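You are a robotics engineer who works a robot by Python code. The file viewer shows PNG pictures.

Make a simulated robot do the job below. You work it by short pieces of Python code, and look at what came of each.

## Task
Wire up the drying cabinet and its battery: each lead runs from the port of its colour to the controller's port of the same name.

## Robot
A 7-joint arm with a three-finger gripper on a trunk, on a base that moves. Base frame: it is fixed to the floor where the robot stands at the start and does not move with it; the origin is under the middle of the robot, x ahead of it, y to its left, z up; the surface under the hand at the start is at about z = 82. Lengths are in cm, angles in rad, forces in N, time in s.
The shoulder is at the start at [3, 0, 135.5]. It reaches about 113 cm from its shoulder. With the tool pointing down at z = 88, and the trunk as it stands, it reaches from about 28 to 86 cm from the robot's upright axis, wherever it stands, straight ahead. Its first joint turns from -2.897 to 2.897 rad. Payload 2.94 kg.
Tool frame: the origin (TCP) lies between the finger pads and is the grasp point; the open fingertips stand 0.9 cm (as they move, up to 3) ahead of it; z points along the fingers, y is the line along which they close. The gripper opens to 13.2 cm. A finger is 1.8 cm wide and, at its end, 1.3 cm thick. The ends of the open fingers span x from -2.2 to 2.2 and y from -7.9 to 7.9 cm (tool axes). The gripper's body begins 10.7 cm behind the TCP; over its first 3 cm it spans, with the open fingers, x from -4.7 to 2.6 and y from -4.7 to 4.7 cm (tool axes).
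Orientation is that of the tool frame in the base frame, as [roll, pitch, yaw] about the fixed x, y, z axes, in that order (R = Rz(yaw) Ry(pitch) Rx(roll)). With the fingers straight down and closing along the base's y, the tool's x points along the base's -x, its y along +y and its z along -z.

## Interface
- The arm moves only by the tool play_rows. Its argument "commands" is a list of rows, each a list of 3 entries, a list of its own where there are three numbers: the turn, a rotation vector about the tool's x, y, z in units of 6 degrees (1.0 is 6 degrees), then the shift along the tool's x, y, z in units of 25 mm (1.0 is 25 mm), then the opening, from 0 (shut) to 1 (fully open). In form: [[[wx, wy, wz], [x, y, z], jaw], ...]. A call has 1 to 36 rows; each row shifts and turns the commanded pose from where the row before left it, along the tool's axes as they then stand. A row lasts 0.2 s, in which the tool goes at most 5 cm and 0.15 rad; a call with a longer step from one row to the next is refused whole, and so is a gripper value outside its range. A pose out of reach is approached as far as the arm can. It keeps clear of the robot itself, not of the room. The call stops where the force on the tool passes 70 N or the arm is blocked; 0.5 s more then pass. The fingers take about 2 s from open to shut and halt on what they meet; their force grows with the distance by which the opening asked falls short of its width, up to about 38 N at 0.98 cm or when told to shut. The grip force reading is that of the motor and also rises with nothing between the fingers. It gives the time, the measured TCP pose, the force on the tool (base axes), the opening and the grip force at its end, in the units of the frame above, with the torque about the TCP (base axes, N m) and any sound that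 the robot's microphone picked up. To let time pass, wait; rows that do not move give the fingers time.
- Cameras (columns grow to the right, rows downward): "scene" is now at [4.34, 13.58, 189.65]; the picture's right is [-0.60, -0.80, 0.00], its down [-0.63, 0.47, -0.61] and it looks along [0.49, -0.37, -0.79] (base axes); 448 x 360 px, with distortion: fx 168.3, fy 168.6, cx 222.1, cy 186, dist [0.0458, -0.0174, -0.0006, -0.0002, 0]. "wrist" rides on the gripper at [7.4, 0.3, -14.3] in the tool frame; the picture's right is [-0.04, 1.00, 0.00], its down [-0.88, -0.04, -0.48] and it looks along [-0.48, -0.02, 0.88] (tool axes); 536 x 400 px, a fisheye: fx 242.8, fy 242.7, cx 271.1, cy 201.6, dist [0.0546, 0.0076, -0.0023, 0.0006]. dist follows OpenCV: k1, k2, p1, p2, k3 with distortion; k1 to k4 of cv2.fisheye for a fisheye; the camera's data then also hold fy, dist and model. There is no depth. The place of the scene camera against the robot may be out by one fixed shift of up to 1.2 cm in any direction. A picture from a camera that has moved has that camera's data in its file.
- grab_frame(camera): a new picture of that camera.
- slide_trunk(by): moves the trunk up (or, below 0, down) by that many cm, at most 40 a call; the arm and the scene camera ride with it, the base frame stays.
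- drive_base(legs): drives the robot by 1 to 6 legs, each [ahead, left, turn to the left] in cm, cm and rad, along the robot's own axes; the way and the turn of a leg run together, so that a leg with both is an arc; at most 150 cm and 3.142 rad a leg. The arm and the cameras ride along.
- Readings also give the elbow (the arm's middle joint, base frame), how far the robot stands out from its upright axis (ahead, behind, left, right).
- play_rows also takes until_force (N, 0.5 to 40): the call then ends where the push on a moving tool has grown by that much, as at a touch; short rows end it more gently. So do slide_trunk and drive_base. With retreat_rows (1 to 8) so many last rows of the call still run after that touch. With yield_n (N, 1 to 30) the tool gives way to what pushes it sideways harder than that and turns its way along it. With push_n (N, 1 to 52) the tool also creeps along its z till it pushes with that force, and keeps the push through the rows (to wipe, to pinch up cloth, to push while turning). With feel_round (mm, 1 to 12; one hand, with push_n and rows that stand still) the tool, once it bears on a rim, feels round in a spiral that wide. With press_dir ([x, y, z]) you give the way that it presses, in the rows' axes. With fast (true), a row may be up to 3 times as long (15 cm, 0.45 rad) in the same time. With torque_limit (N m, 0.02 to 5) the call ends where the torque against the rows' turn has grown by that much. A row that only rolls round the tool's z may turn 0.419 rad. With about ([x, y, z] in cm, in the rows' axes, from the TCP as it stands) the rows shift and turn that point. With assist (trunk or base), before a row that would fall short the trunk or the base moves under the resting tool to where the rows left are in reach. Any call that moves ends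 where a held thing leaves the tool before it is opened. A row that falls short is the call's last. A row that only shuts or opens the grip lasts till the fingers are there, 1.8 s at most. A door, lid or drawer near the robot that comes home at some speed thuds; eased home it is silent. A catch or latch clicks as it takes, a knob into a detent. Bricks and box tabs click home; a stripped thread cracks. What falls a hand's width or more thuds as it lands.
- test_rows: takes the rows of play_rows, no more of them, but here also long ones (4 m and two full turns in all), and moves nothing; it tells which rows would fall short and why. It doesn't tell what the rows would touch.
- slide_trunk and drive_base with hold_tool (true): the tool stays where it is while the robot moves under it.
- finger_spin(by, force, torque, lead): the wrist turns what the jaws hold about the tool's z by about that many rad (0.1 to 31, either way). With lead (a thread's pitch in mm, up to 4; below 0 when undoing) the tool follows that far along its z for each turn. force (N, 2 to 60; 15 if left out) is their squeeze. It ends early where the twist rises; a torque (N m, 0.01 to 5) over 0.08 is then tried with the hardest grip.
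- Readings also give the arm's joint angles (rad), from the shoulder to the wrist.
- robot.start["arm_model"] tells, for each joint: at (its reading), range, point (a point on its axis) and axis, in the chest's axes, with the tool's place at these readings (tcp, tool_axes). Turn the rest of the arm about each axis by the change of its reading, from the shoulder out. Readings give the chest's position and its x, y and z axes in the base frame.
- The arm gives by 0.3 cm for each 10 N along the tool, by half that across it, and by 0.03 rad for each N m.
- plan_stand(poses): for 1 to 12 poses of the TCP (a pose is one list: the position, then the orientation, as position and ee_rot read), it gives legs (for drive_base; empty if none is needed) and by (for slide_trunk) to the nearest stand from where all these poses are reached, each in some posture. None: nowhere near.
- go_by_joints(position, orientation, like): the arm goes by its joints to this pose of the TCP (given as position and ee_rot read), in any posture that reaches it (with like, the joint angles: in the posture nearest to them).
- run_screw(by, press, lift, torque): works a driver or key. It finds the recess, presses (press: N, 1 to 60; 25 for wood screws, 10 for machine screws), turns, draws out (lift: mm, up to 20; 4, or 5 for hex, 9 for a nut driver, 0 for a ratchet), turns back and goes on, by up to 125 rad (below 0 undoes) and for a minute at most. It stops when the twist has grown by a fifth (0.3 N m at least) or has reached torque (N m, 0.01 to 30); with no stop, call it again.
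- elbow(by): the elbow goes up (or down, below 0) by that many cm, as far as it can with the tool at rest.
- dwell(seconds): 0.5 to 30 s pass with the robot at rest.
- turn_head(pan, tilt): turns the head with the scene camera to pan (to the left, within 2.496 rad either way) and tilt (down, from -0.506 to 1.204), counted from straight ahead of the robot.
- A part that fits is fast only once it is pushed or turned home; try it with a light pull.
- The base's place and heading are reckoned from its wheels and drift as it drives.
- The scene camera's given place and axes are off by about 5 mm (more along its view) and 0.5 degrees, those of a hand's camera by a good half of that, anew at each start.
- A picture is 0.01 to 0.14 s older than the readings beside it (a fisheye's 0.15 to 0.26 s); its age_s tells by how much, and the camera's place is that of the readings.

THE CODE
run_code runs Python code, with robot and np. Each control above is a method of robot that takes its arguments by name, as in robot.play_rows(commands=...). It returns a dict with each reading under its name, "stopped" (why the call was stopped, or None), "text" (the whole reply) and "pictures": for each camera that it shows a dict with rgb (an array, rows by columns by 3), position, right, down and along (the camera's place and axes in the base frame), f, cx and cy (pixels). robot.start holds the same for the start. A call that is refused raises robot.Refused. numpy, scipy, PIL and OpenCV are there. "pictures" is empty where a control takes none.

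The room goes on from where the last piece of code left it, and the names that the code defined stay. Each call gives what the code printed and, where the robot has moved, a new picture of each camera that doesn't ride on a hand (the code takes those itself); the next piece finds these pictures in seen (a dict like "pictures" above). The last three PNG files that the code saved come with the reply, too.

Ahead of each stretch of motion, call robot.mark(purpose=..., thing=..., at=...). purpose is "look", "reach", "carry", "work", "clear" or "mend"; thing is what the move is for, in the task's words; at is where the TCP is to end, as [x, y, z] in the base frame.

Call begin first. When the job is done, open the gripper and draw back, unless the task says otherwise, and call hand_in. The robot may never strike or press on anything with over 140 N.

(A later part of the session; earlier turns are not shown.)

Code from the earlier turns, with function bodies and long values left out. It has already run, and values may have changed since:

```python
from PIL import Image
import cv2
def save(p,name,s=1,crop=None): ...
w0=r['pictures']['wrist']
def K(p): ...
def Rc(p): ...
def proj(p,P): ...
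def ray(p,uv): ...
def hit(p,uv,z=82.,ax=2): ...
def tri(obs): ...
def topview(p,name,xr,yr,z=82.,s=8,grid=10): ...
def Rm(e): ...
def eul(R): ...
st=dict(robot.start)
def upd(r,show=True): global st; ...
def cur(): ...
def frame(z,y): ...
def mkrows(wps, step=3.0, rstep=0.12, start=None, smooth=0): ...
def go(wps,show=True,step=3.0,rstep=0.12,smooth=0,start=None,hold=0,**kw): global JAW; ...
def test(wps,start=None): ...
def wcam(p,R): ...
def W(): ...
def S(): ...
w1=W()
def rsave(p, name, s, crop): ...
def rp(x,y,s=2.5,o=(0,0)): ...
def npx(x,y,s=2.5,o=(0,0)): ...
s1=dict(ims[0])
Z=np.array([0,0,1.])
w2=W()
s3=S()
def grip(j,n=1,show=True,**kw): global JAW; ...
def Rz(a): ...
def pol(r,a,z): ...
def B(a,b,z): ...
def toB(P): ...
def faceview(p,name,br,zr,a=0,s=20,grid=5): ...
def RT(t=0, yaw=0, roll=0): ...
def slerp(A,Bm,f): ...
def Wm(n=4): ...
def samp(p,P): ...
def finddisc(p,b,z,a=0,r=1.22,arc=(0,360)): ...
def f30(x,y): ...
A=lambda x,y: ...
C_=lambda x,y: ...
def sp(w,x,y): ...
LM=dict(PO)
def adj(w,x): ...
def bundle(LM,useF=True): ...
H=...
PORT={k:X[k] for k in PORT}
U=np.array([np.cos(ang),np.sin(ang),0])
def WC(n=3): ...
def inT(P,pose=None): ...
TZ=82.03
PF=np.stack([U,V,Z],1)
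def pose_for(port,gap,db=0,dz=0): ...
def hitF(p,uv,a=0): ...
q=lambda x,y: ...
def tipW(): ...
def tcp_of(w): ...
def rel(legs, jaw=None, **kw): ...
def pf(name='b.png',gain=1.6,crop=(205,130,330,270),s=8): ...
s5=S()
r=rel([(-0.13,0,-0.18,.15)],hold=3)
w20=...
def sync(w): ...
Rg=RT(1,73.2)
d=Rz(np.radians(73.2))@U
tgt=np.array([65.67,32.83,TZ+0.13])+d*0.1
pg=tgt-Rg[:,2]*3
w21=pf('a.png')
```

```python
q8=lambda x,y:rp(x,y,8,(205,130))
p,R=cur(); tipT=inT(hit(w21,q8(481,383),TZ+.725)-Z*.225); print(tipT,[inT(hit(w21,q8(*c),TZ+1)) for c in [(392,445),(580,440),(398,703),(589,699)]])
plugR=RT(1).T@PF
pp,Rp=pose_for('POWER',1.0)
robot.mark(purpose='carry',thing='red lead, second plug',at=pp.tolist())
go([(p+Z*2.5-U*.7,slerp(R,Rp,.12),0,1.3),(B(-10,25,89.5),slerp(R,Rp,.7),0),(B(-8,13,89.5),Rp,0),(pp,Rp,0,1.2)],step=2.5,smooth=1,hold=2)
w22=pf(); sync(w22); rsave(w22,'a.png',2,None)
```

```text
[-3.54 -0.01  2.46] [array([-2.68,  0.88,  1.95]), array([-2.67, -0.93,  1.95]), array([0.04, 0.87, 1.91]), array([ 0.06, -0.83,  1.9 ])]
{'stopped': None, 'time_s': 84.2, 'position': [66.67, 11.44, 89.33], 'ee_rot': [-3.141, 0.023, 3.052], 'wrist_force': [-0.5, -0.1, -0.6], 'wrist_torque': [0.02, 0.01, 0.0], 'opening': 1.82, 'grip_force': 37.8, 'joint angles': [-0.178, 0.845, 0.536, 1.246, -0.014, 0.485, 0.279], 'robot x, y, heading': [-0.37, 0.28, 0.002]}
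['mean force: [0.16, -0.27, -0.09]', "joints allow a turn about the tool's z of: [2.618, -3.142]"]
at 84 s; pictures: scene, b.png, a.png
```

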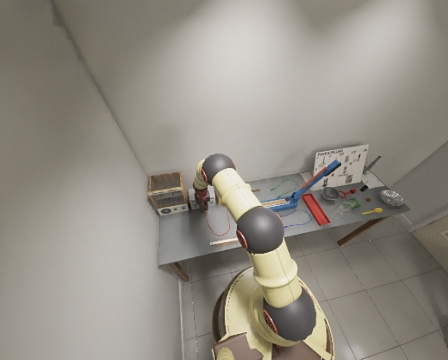

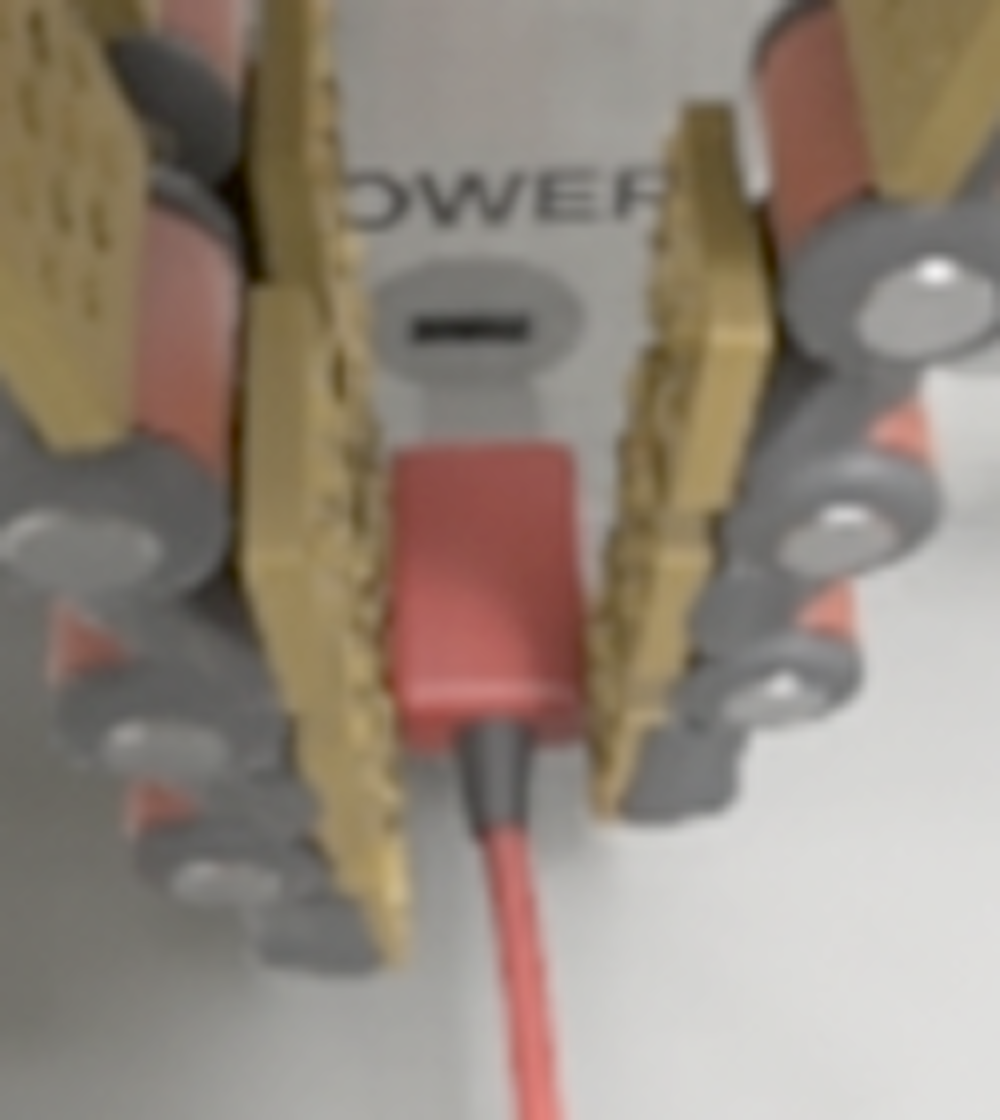

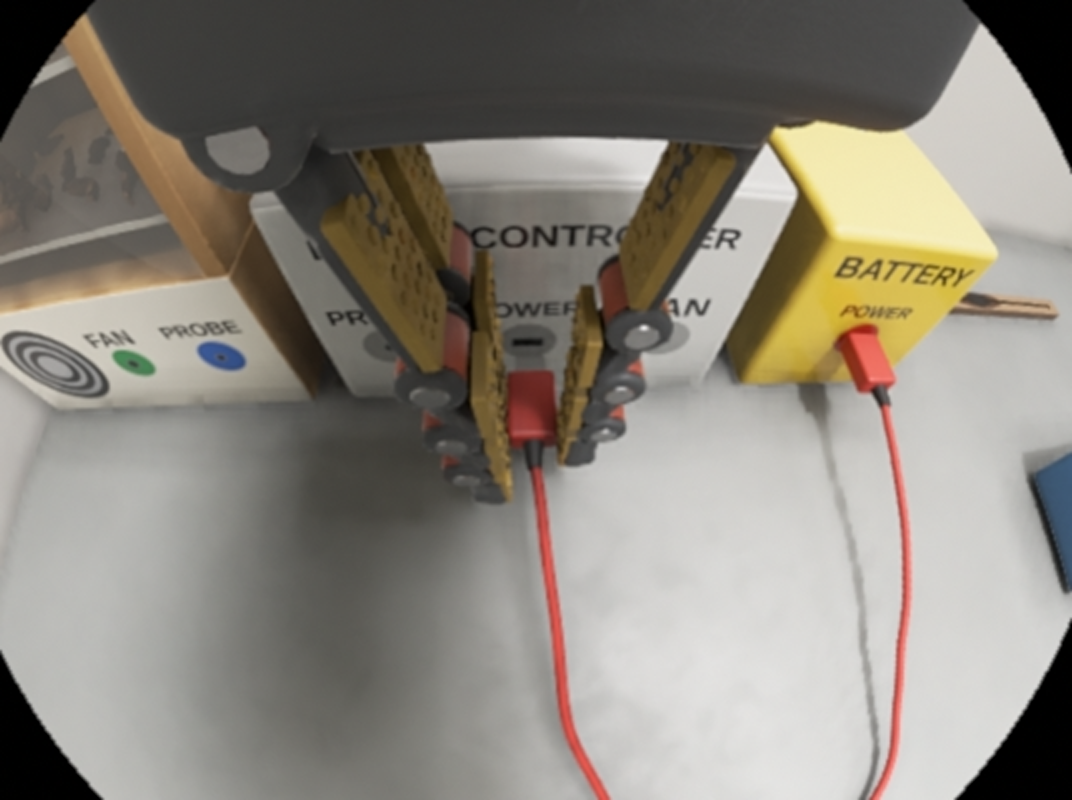

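```python
tipT=np.array([-3.6,-0.01,2.55])
sl=toB(hitF(w22,q8(471,328),-.08)); tp=toB(tipW()); print(sl,tp)
robot.mark(purpose='work',thing="red lead into the controller's POWER port",at=pose_for('POWER',-.9)[0].tolist())
db=sl[1]-tp[1]; dz=(sl[2]+86.68)/2-tp[2]; print(db,dz)
rel([(-0.5-tp[0],db,dz,.3),(1.2,0,0,.12)],until_force=5)
print(toB(tipW())); w23=pf()
```

```text
[-0.08 10.98 86.64] [-1.04 10.92 86.79]
0.059197701435337535 -0.13232869207016051
{'stopped': "stopped in row 12: the force on the tool changed by as much as was asked; the commanded pose now lies on the row's line, as far along as the tool got", 'time_s': 87.3, 'position': [68.24, 11.34, 89.07], 'ee_rot': [-3.14, 0.015, 3.052], 'wrist_force': [-0.7, -0.1, -0.3], 'wrist_torque': [-0.01, 0.01, 0.01], 'opening': 1.82, 'grip_force': 37.7, 'joint angles': [-0.175, 0.885, 0.511, 1.201, -0.01, 0.525, 0.272], 'robot x, y, heading': [-0.37, 0.28, 0.002]}
["joints allow a turn about the tool's z of: [2.618, -3.142]", "stopped in row 12: the force on the tool changed by as much as was asked; the commanded pose now lies on the row's line, as far along as the tool got"]
[ 0.53 11.09 86.57]
at 87 s; pictures: scene, b.png
```

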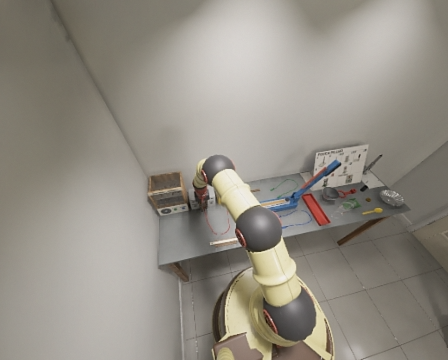

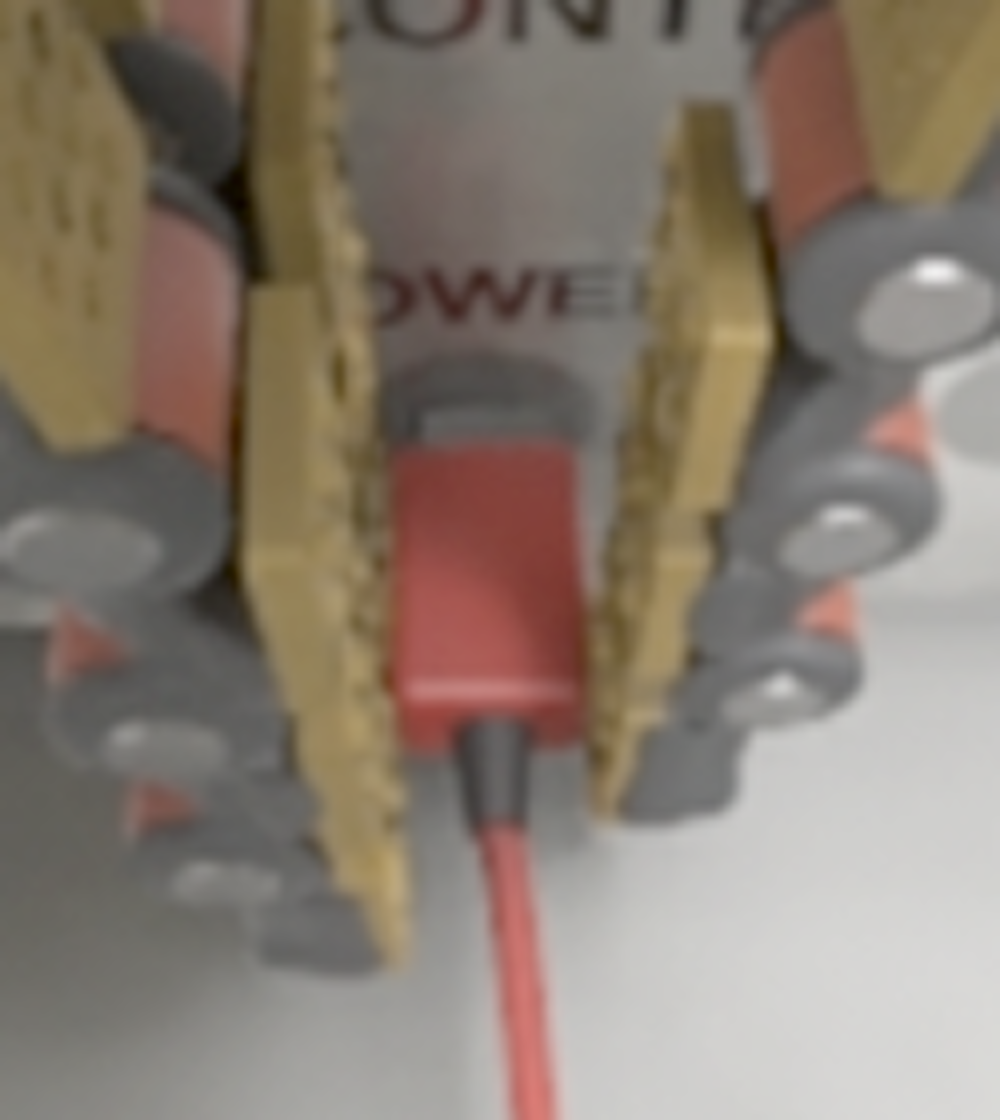

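```python
r=rel([(1.1,0,-0.04,.1)],until_force=18); print(toB(tipW()))
if 'snap' in r['text'] or 'click' in r['text']:
    f=r['wrist_force']; r=rel([(-(3-f[0])*0.045,0,-0.12,.1)],hold=3); print(toB(tipW()))
w24=pf()
```

```text
{'stopped': None, 'time_s': 89.9, 'position': [68.4, 11.33, 89.14], 'ee_rot': [3.138, 0.005, 3.056], 'wrist_force': [-12.2, 3.4, 2.9], 'wrist_torque': [0.08, 0.23, 0.04], 'opening': 1.82, 'grip_force': 37.7, 'joint angles': [-0.168, 0.901, 0.501, 1.18, 0.005, 0.548, 0.248], 'robot x, y, heading': [-0.37, 0.28, 0.002]}
["joints allow a turn about the tool's z of: [2.618, -3.142]"]
[ 0.67 11.12 86.61]
at 90 s; pictures: scene, b.png
```

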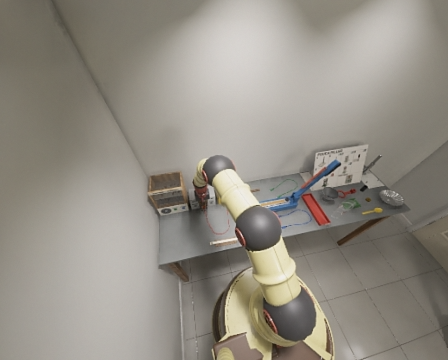

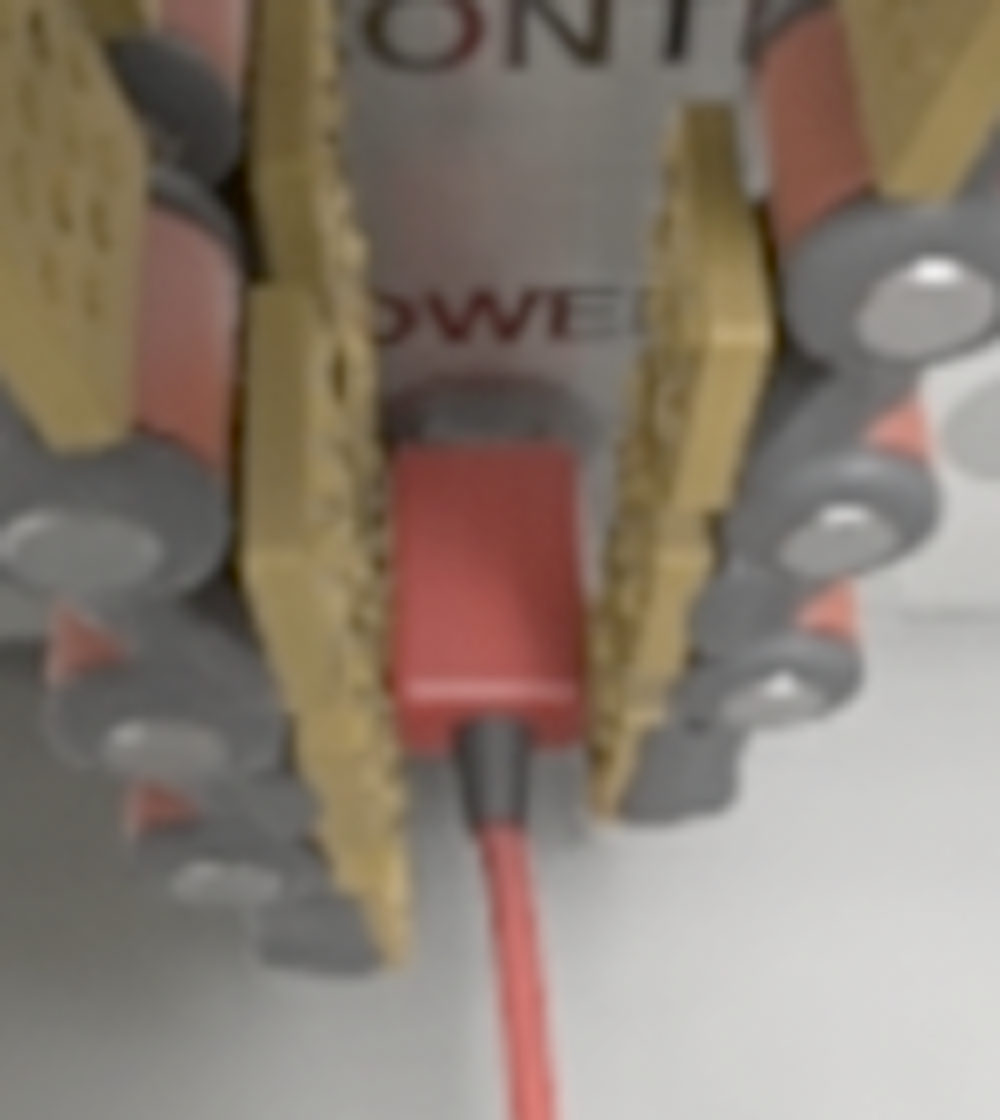

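```python
r=rel([(0.4,0.08,0.07,.08)],until_force=12); print(toB(tipW()))
w24=pf()
```

```text
{'stopped': None, 'time_s': 91.4, 'position': [68.72, 11.38, 89.0], 'ee_rot': [-3.141, 0.002, 3.054], 'wrist_force': [-16.1, 0.0, 2.3], 'wrist_torque': [-0.04, 0.32, 0.03], 'opening': 1.82, 'grip_force': 38.4, 'joint angles': [-0.168, 0.915, 0.492, 1.166, 0.0, 0.564, 0.255], 'robot x, y, heading': [-0.37, 0.28, 0.002]}
["joints allow a turn about the tool's z of: [2.618, -3.142]", 'heard: snap']
[ 0.97 11.18 86.46]
at 91 s; pictures: scene, b.png
```

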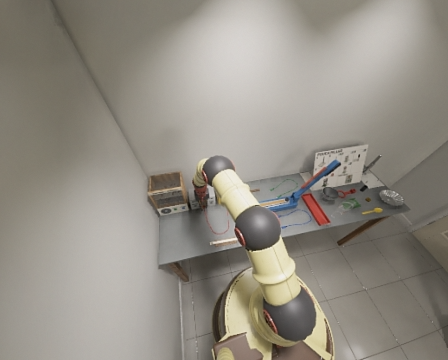

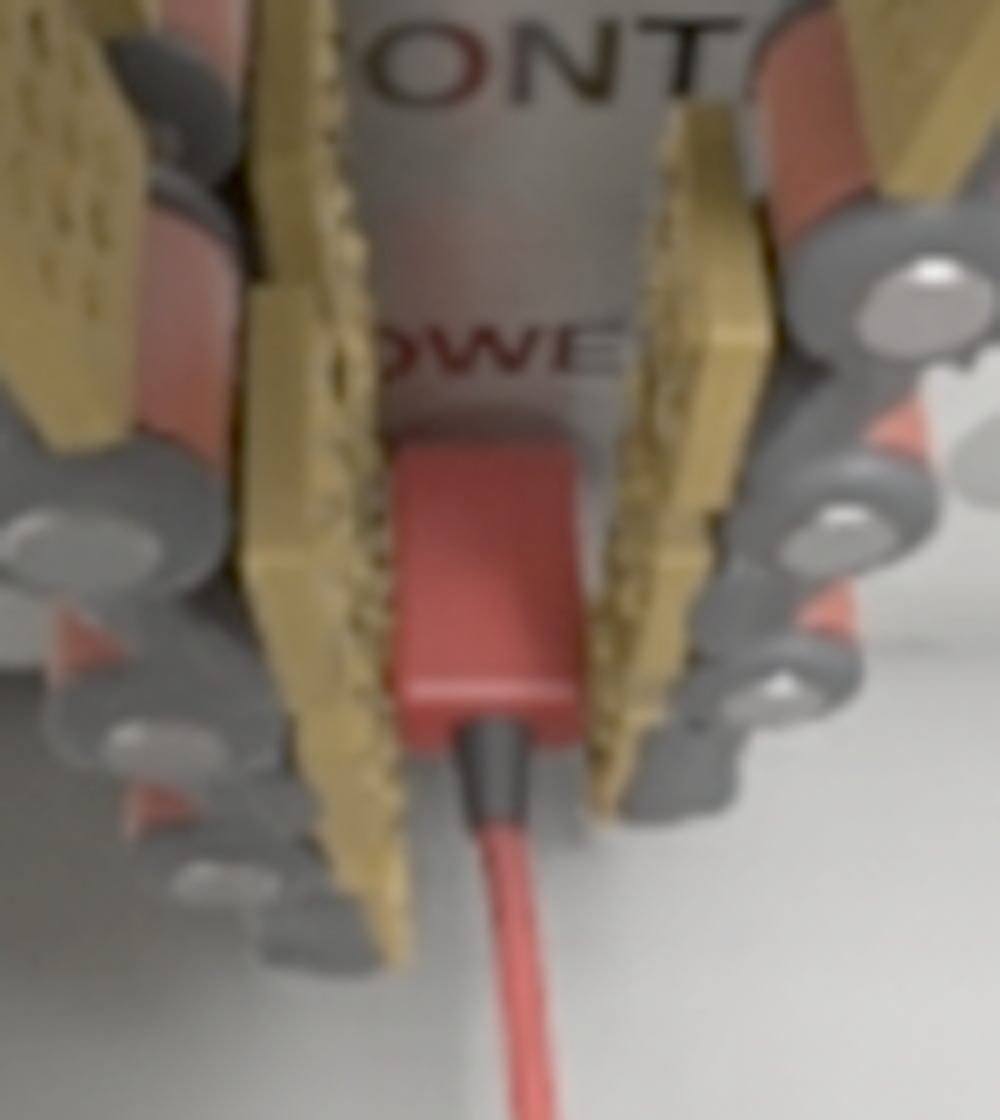

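```python
robot.mark(purpose='work',thing='red plug in the controller, light pull',at=(cur()[0]-U*.3).tolist())
r=rel([(-0.86,0,-0.16,.12)],hold=3); print(toB(tipW()))
def toolview(s,pose,y=0,sc=25):
    p,R=pose; xs=np.arange(-10,12,1/sc); zs=np.arange(-34,6,1/sc); Xx,Zz=np.meshgrid(xs,zs)
    uv=proj(s,p+np.stack([Xx,np.full_like(Xx,y),Zz],-1)@R.T).astype(np.float32)
    im=cv2.remap(np.ascontiguousarray(s['rgb']),uv[...,0],uv[...,1],cv2.INTER_CUBIC); im=(255*(im/255.)**.7).astype(np.uint8)
    for z in range(-34,6,2):
        cv2.putText(im,str(z),(0,(z+34)*sc),0,.45,(0,0,255),1)
        for x in range(-10,12,2): cv2.drawMarker(im,((x+10)*sc,(z+34)*sc),(0,0,255) if x else (0,255,0),0,5,1)
    return im
Image.fromarray(np.hstack([toolview(s3,tcp_of(w2),2.5),toolview(s1,tcp_of(w1),0)])).save('a.png')
w25=pf()
```

```text
{'stopped': None, 'time_s': 93.7, 'position': [68.71, 11.39, 89.07], 'ee_rot': [3.141, 0.021, 3.054], 'wrist_force': [0.7, -1.8, -1.4], 'wrist_torque': [-0.01, 0.01, 0.0], 'opening': 1.82, 'grip_force': 37.8, 'joint angles': [-0.171, 0.892, 0.508, 1.189, -0.005, 0.527, 0.264], 'robot x, y, heading': [-0.37, 0.28, 0.002]}
['mean force: [-0.53, -1.05, -1.21]', "joints allow a turn about the tool's z of: [2.618, -3.142]"]
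[ 1.01 11.2  86.6 ]
at 94 s; pictures: scene, a.png, b.png
```

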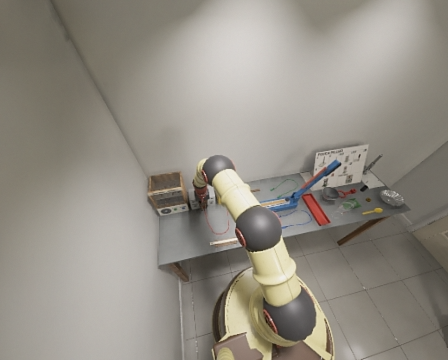

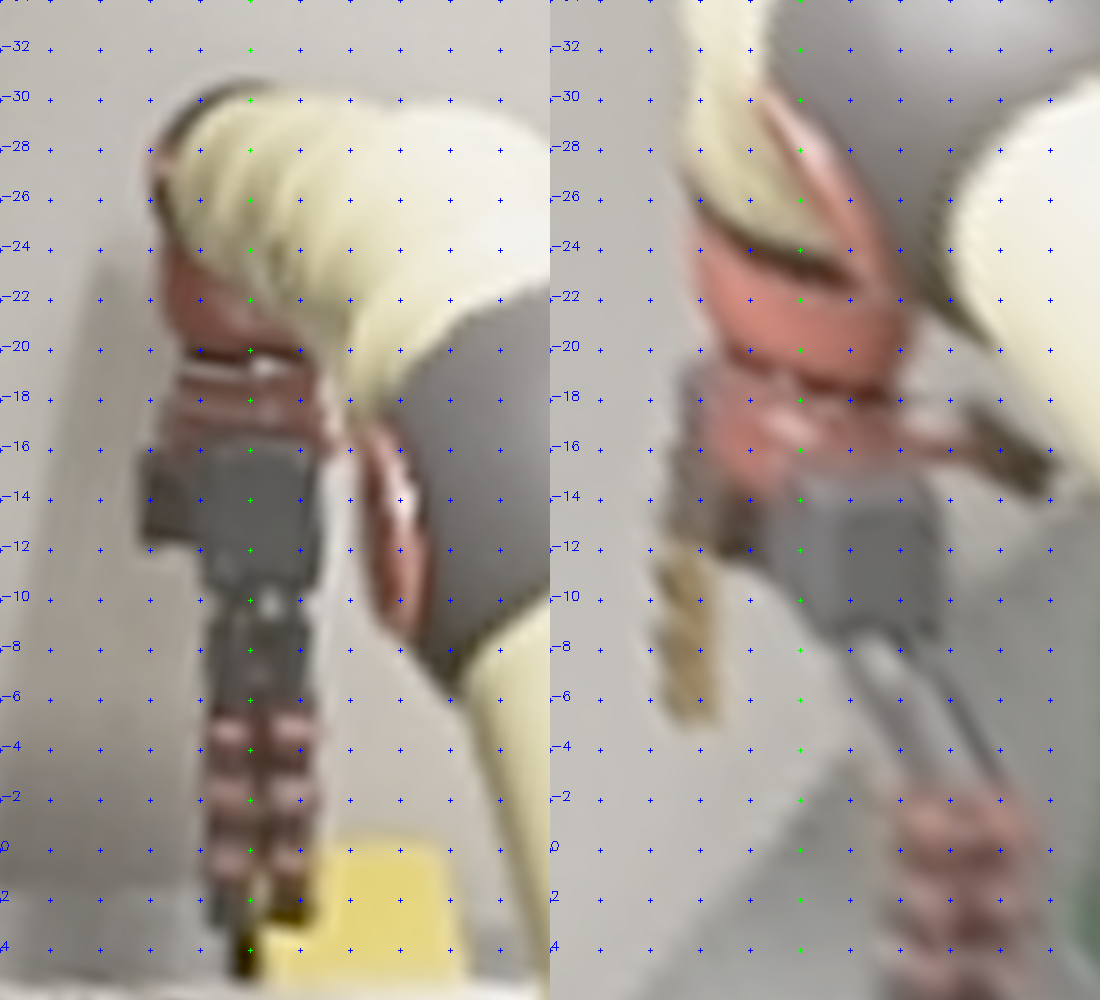

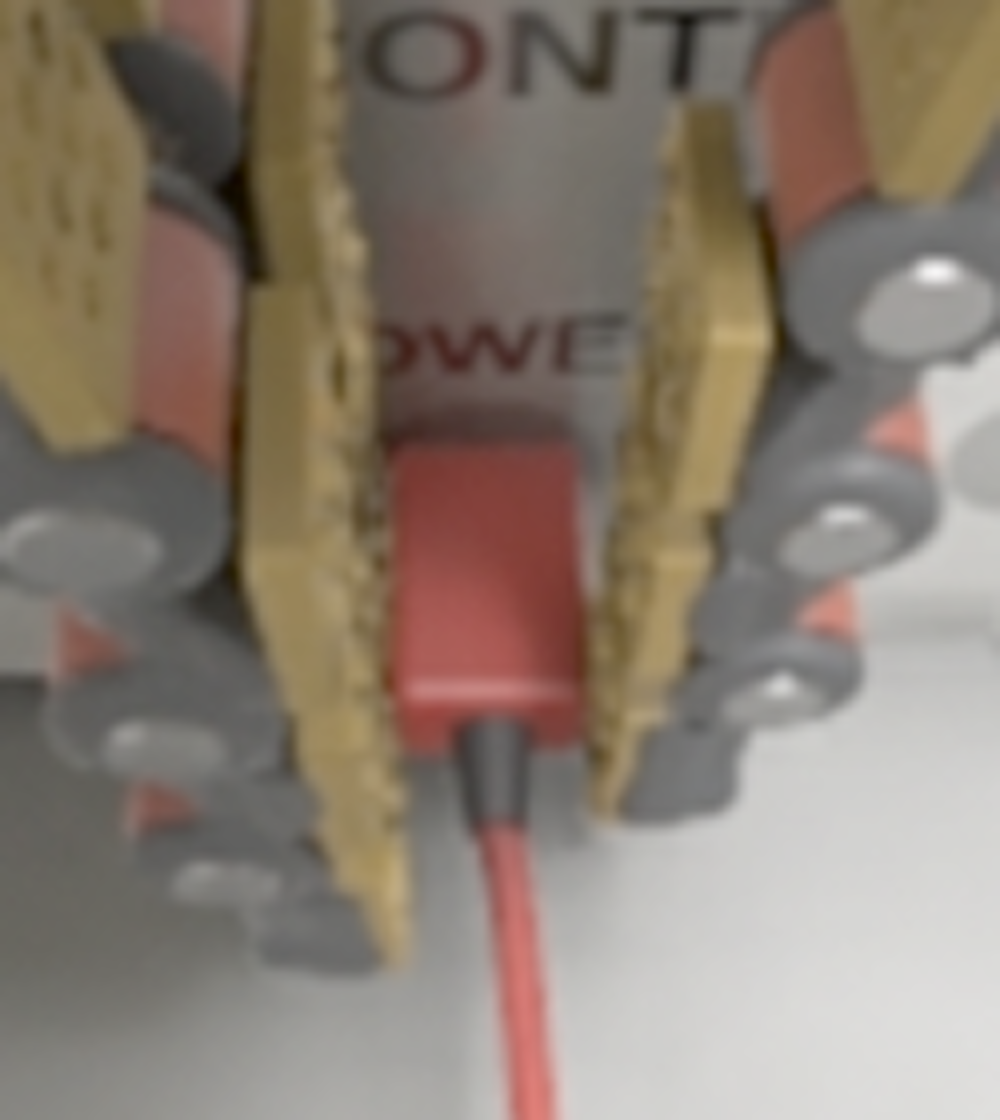

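```python
r=rel([(-0.17,0,0,.17)],hold=3); print(toB(tipW()))
w0c=adj(w0,H); rear=hit(w0c,npx(692,344),82.6); front=hit(w0c,npx(725,344.5),82.6); print(rear,front)
if r['mean force'][0]>1.2:
    p,R=cur()
    robot.mark(purpose='clear',thing='red plug in the controller',at=(p+Z*3-U).tolist())
    go([(p,R,0.26),(p+Z*3-U*1.0,R,0.26,1.2)],show=False)
    w26=pf('a.png')
    Rg=RT(9.5,95); pg=np.array([rear[0],rear[1],TZ+.42])-Rg[:,2]*3
    robot.mark(purpose='reach',thing='blue lead',at=pg.tolist())
    wps=[(B(-12,3,96),RT(0,20),0.26),([45,-18,97],RT(4,60),0.26),(pg+Z*6,RT(9,90),0.26),(pg+Z*2.5,Rg,0.26,1.5)]
    t=test(wps+[(pg,Rg,.26)])
    if 'every row' in t['text']:
        go(wps,step=3.5,smooth=1,hold=1)
        w27=WC(); sync(w27); rsave(w27,'b.png',2,None); topview(w27,'c.png',(34,46),(-45,-31),z=82.63,s=60,grid=1)
```

```text
{'stopped': None, 'time_s': 94.6, 'position': [68.7, 11.4, 89.06], 'ee_rot': [3.139, 0.026, 3.05], 'wrist_force': [3.4, -4.3, -1.8], 'wrist_torque': [-0.08, -0.04, -0.11], 'opening': 1.82, 'grip_force': 38.2, 'joint angles': [-0.173, 0.887, 0.51, 1.194, -0.01, 0.518, 0.271], 'robot x, y, heading': [-0.37, 0.28, 0.002]}
['mean force: [3.61, -3.24, -2.31]', "joints allow a turn about the tool's z of: [2.618, -3.142]"]
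[ 1.01 11.19 86.6 ]
[ 40.14 -37.95  82.6 ] [ 40.27 -35.32  82.6 ]
every row is in reach
{'stopped': None, 'time_s': 103.0, 'position': [40.14, -38.41, 87.54], 'ee_rot': [3.135, 0.171, -1.571], 'wrist_force': [0.5, -0.8, 0.4], 'wrist_torque': [-0.02, 0.01, 0.0], 'opening': 3.45, 'grip_force': 0.1, 'joint angles': [0.857, 0.67, 0.813, 1.257, 0.213, 0.541, -2.62], 'robot x, y, heading': [-0.37, 0.28, 0.002]}
["joints allow a turn about the tool's z of: [5.585, -0.349]"]
at 103 s; pictures: scene, a.png, b.png, c.png
```

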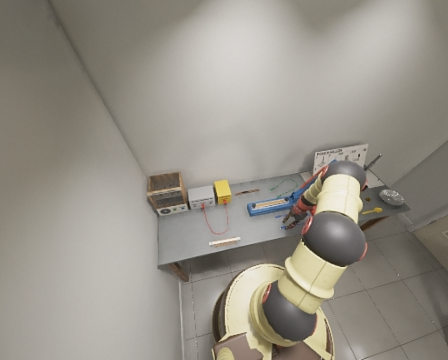

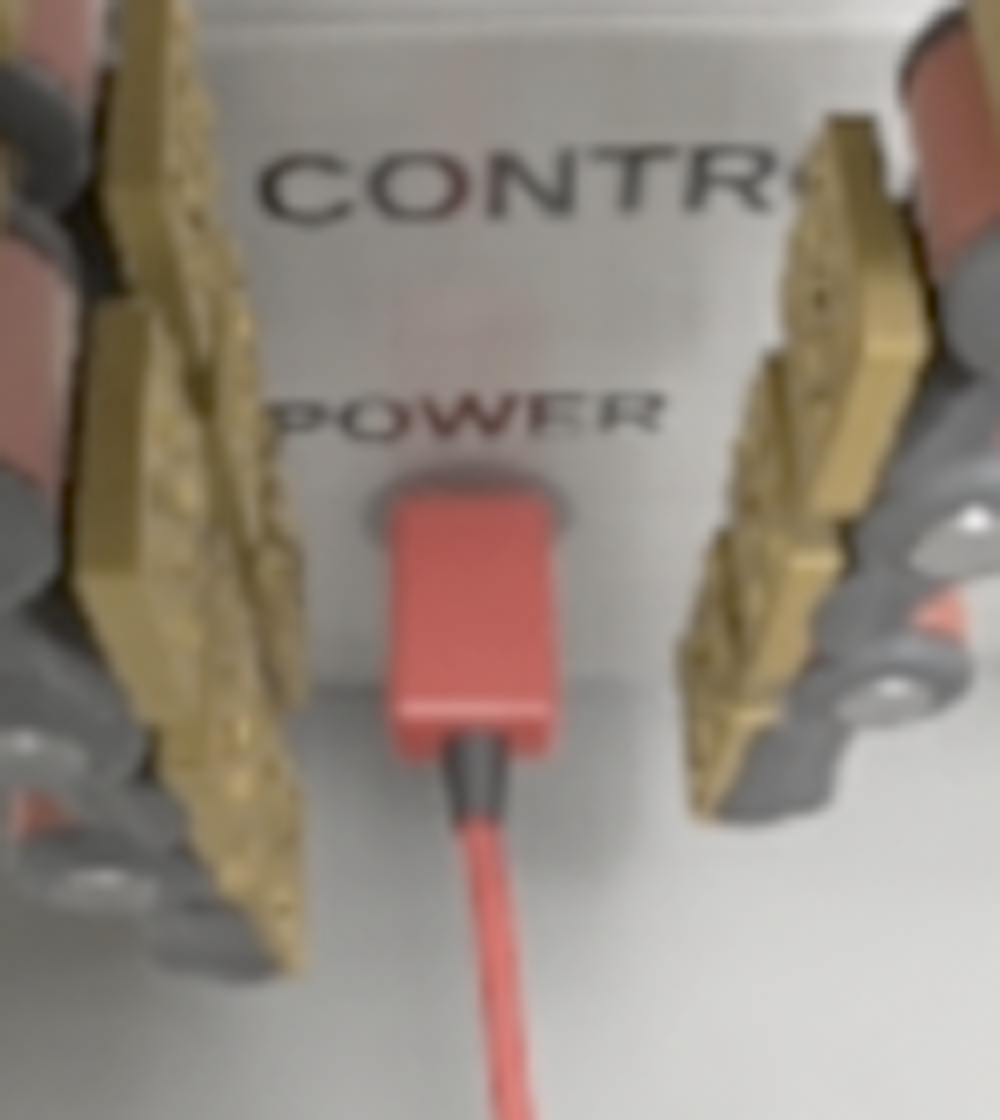

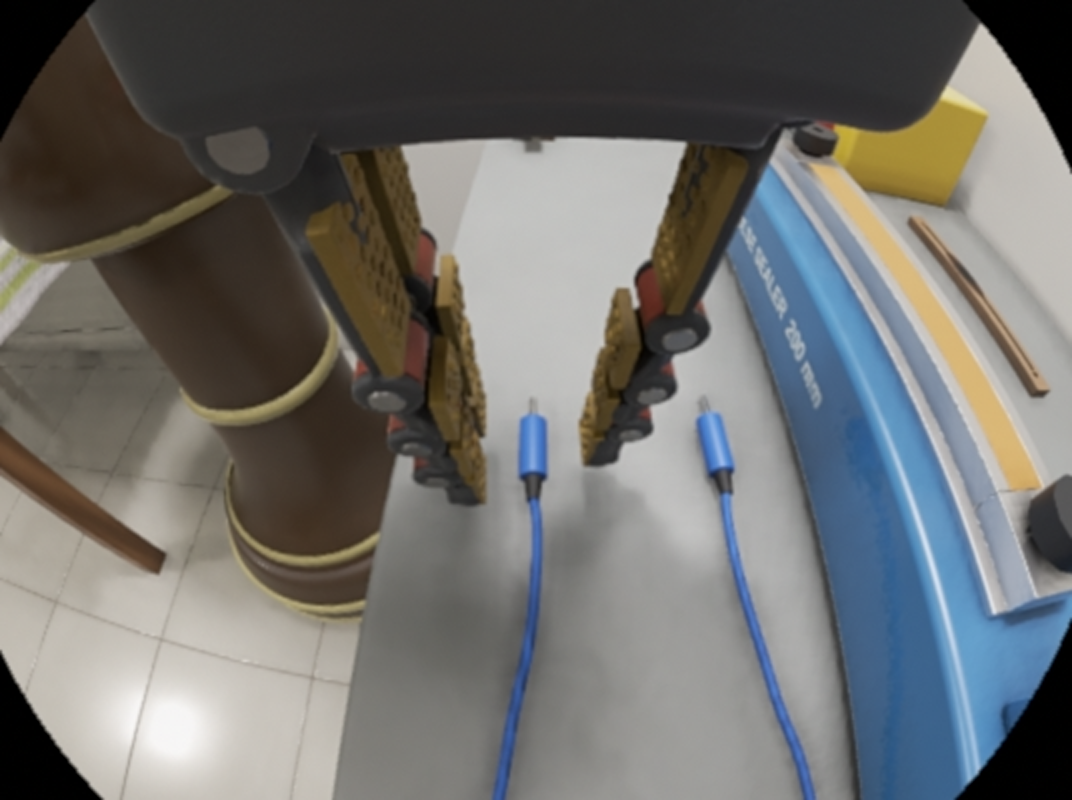

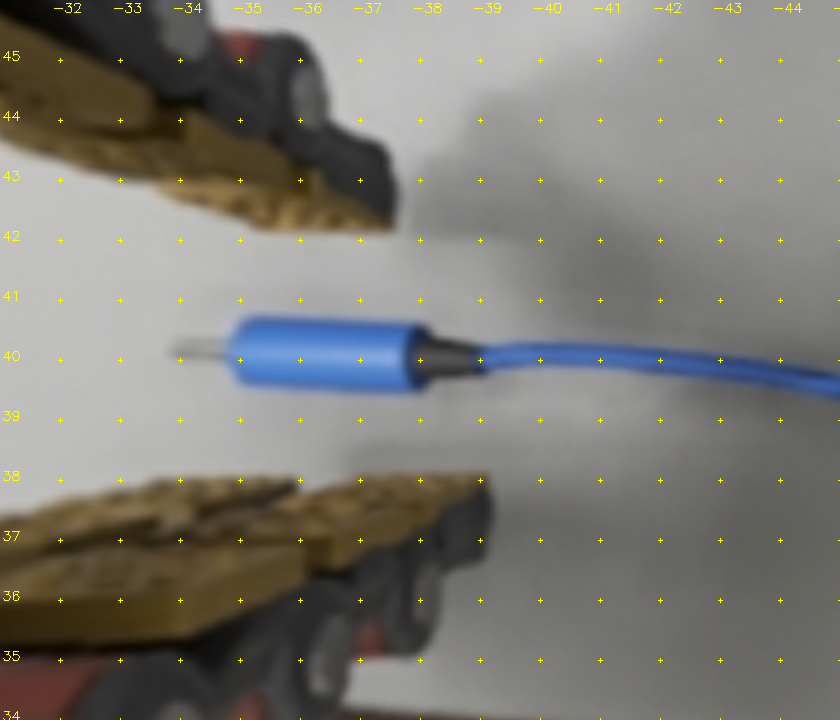

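```python
Rg=RT(8.5,93); d=Rz(np.radians(93))@U
pg=np.array([40.03,-37.98,TZ+.33])-Rg[:,2]*3
robot.mark(purpose='reach',thing='blue lead',at=pg.tolist())
go([(pg+Z*.7,Rg,0.165,.7),(pg-Z*.6,Rg,0.165,.15)],until_force=3)
print(pg); w28=pf('a.png'); sync(w28)
```

```text
{'stopped': "stopped in row 12: the force on the tool changed by as much as was asked; the commanded pose now lies on the row's line, as far along as the tool got", 'time_s': 105.9, 'position': [40.17, -38.44, 85.23], 'ee_rot': [-3.14, 0.147, -1.605], 'wrist_force': [0.1, -1.0, -0.3], 'wrist_torque': [0.0, 0.02, 0.0], 'opening': 2.17, 'grip_force': 0.1, 'joint angles': [0.853, 0.707, 0.829, 1.236, 0.222, 0.48, -2.592], 'robot x, y, heading': [-0.37, 0.28, 0.002]}
["joints allow a turn about the tool's z of: [5.585, -0.349]", "stopped in row 12: the force on the tool changed by as much as was asked; the commanded pose now lies on the row's line, as far along as the tool got"]
[ 40.01 -38.42  85.33]
at 106 s; pictures: scene, a.png
```

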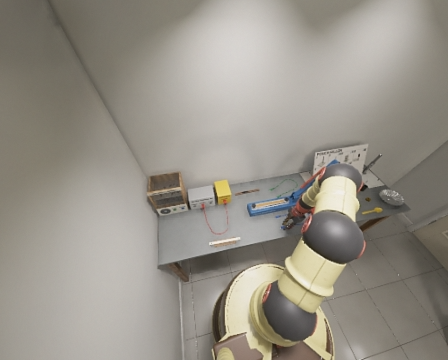

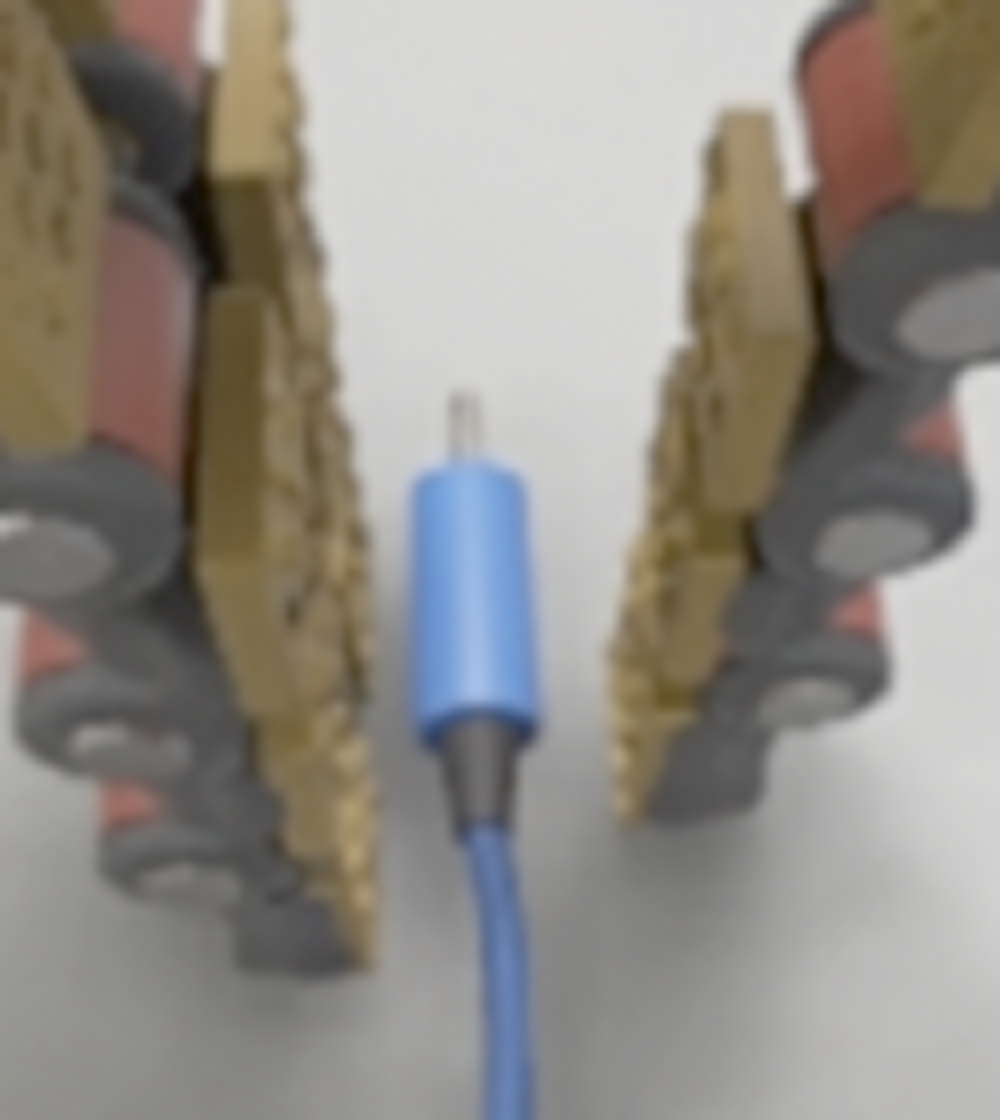

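```python
print([inT(hit(w28,q8(*c),TZ+.5)) for c in [(465,398),(470,480),(479,728)]])
p,R=cur()
go([(p-Z*0.1+R[:,1]*.08,R,0.12),(None,None,0)],hold=2)
w29=pf('a.png'); sync(w29)
```

```text
[array([-4.03,  0.13,  3.26]), array([-2.94,  0.12,  3.09]), array([-0.02,  0.14,  2.66])]
{'stopped': None, 'time_s': 107.3, 'position': [40.11, -38.53, 85.11], 'ee_rot': [-3.138, 0.147, -1.607], 'wrist_force': [0.3, -0.5, 0.3], 'wrist_torque': [-0.02, 0.01, 0.0], 'opening': 1.17, 'grip_force': 38.4, 'joint angles': [0.857, 0.707, 0.833, 1.237, 0.227, 0.476, -2.601], 'robot x, y, heading': [-0.37, 0.28, 0.002]}
['mean force: [0.1, -0.17, 0.05]', "joints allow a turn about the tool's z of: [5.585, -0.349]"]
at 107 s; pictures: scene, a.png
```

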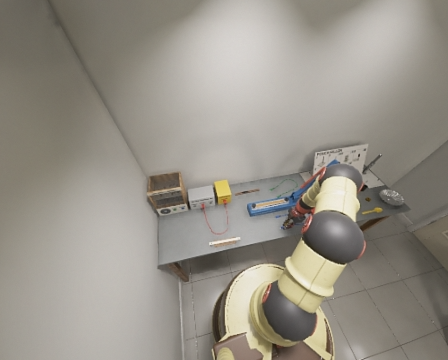

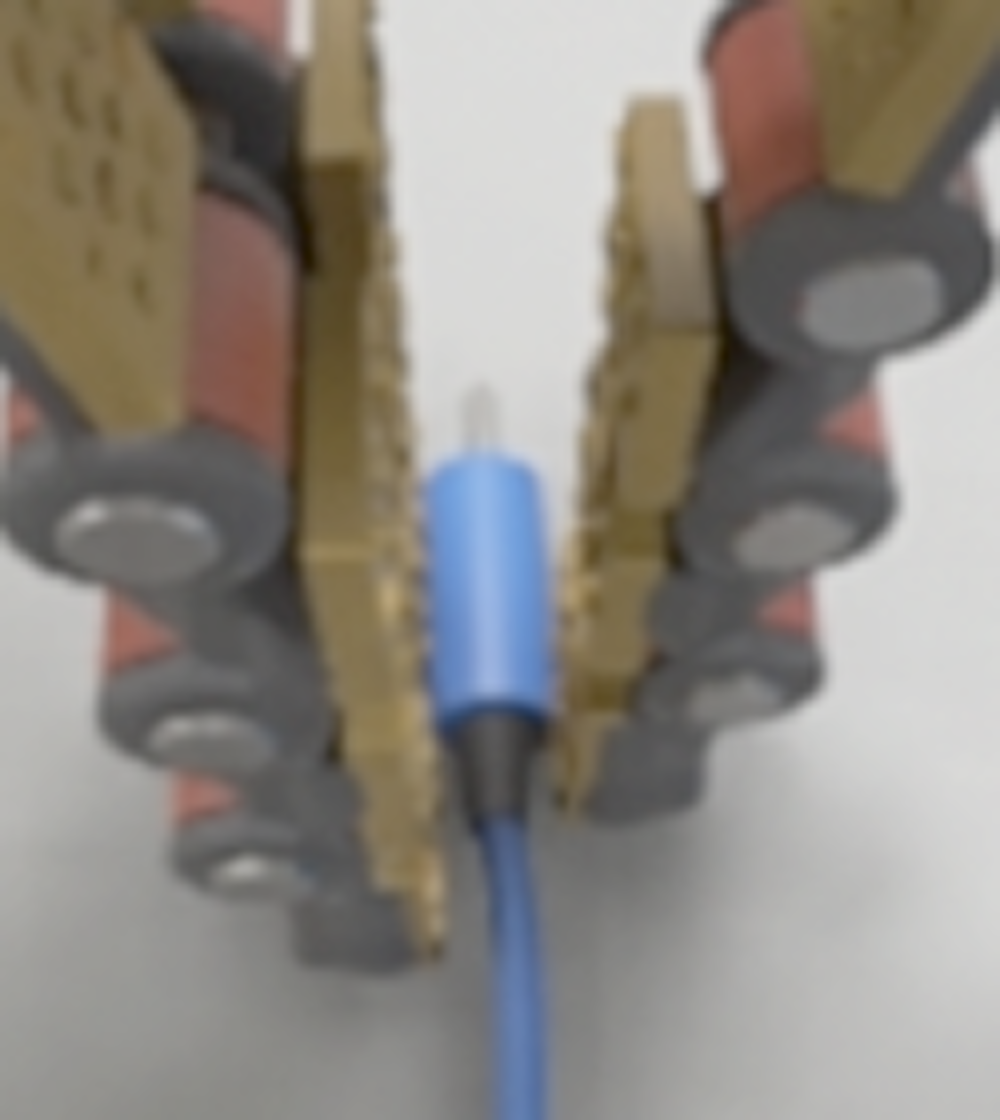

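```python
p,R=cur(); tipT=inT(hit(w29,q8(479,389),82.5)); print(tipT,inT(hit(w29,q8(484,472),82.5)),inT(hit(w29,q8(493,719),82.5)))
plugR=RT(8.4).T@PF
lift=[(p+Z*4,R,0,1.3),([41,-38.5,98],RT(8.4,88),0),([44,-37,115],RT(8.4,70),0),([50,-34,132],RT(8.4,50),0,2.5),([52,-33,146],RT(8.4,40),0,2.0)]
t=test(lift+[(B(-3,19,146),RT(8.4),0)])
if 'every row' in t['text']:
    robot.mark(purpose='carry',thing='blue lead',at=pose_for('cPROBE',1.0)[0].tolist())
    go(lift[:2],step=3,smooth=1); w30=pf('a.png'); rsave(w30,'b.png',2,None)
```

```text
[-4.12 -0.02  3.22] [-3.   -0.03  3.06] [-0.09  0.01  2.63]
every row is in reach
{'stopped': None, 'time_s': 109.7, 'position': [41.27, -38.35, 98.26], 'ee_rot': [-3.137, 0.149, -1.694], 'wrist_force': [-0.2, 0.6, -0.7], 'wrist_torque': [0.0, 0.02, -0.02], 'opening': 1.17, 'grip_force': 37.6, 'joint angles': [0.846, 0.454, 0.782, 1.395, 0.199, 0.613, -2.463], 'robot x, y, heading': [-0.37, 0.28, 0.002]}
["joints allow a turn about the tool's z of: [5.411, -0.524]"]
at 110 s; pictures: scene, a.png, b.png
```

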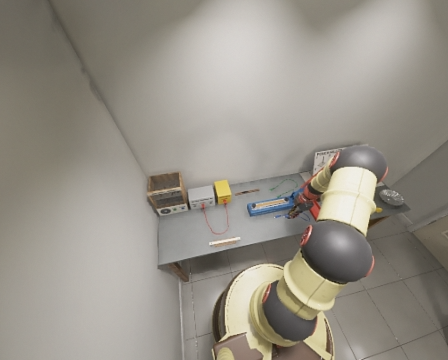

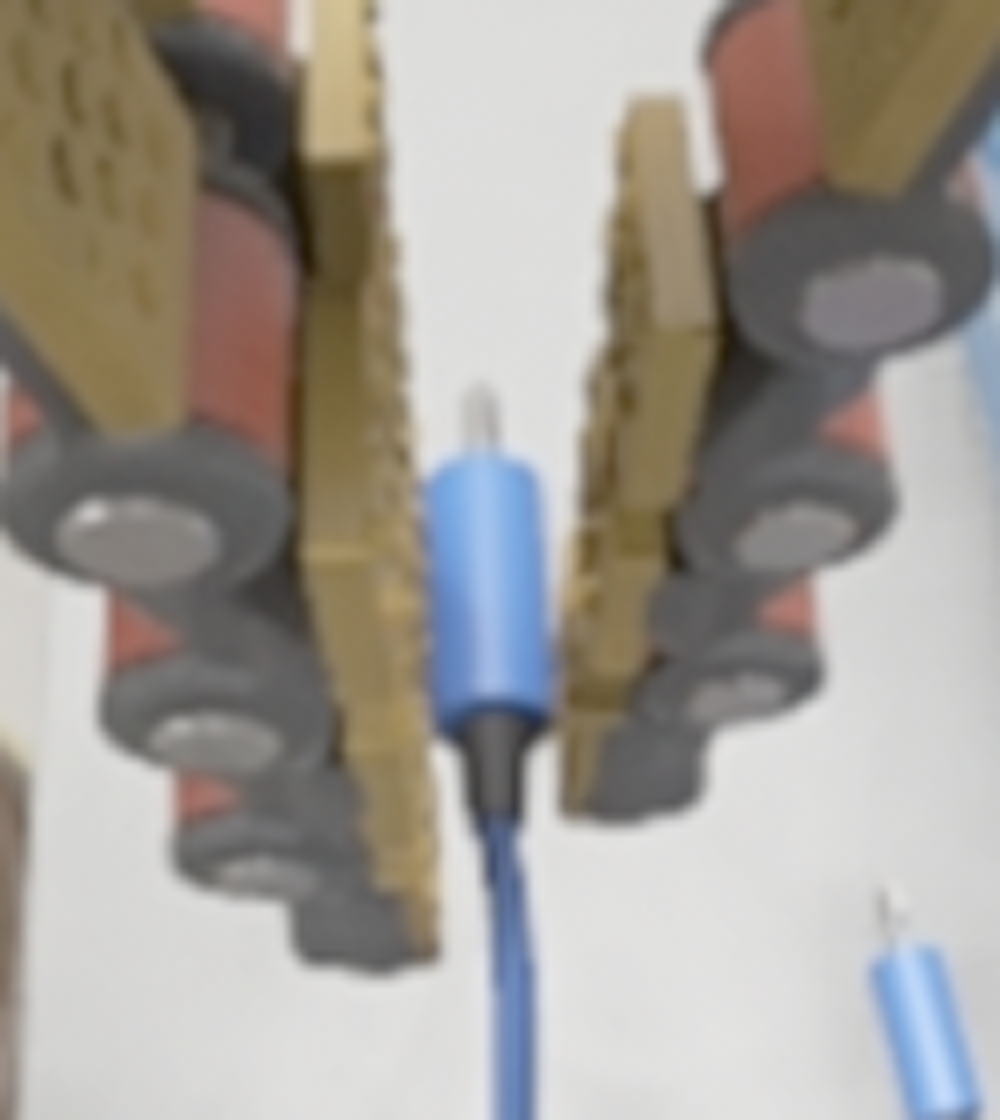

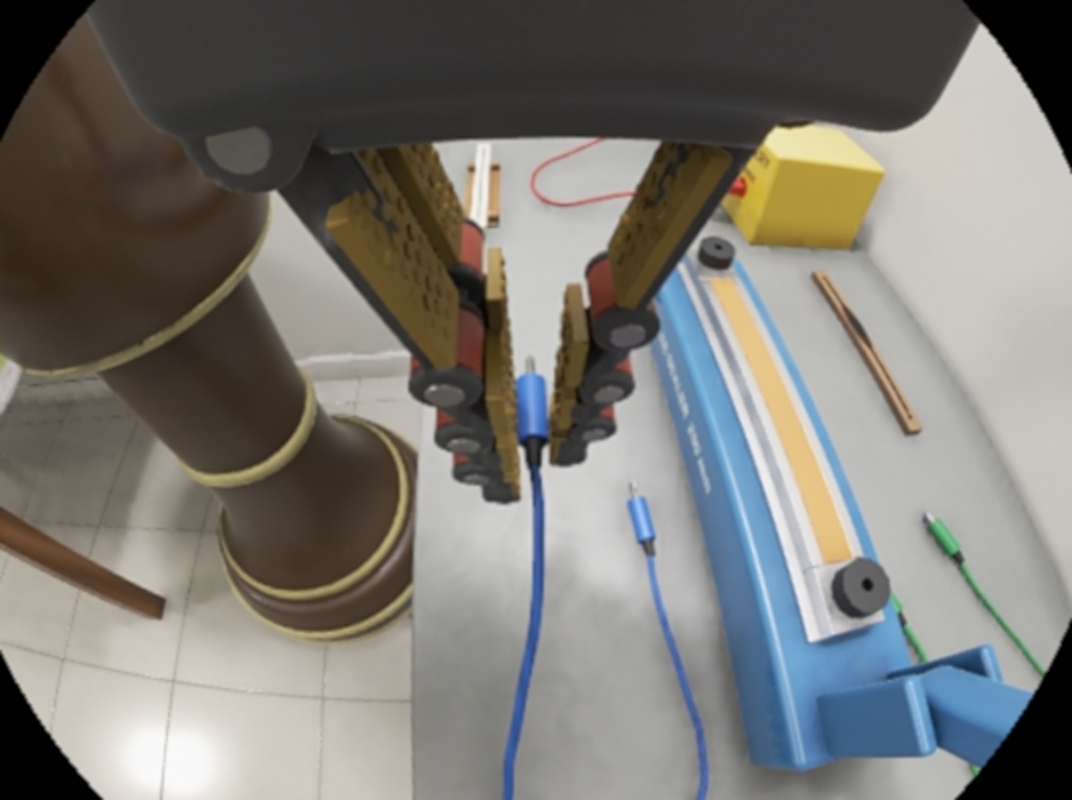

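```python
go(lift[2:],step=3,smooth=1)
w31=WC(1); s6=S(); rsave(w31,'a.png',2,None); save(s6,'b.png',5,(130,80,370,280))
```

```text
{'stopped': None, 'time_s': 114.7, 'position': [51.67, -33.0, 145.72], 'ee_rot': [3.14, 0.14, -2.532], 'wrist_force': [1.0, -0.5, -0.7], 'wrist_torque': [-0.01, -0.04, -0.03], 'opening': 1.17, 'grip_force': 38.1, 'joint angles': [0.66, 0.101, 0.342, 1.314, 0.138, 1.342, -1.297], 'robot x, y, heading': [-0.37, 0.28, 0.002]}
["joints allow a turn about the tool's z of: [4.189, -1.571]"]
at 116 s; pictures: scene, a.png, b.png
```

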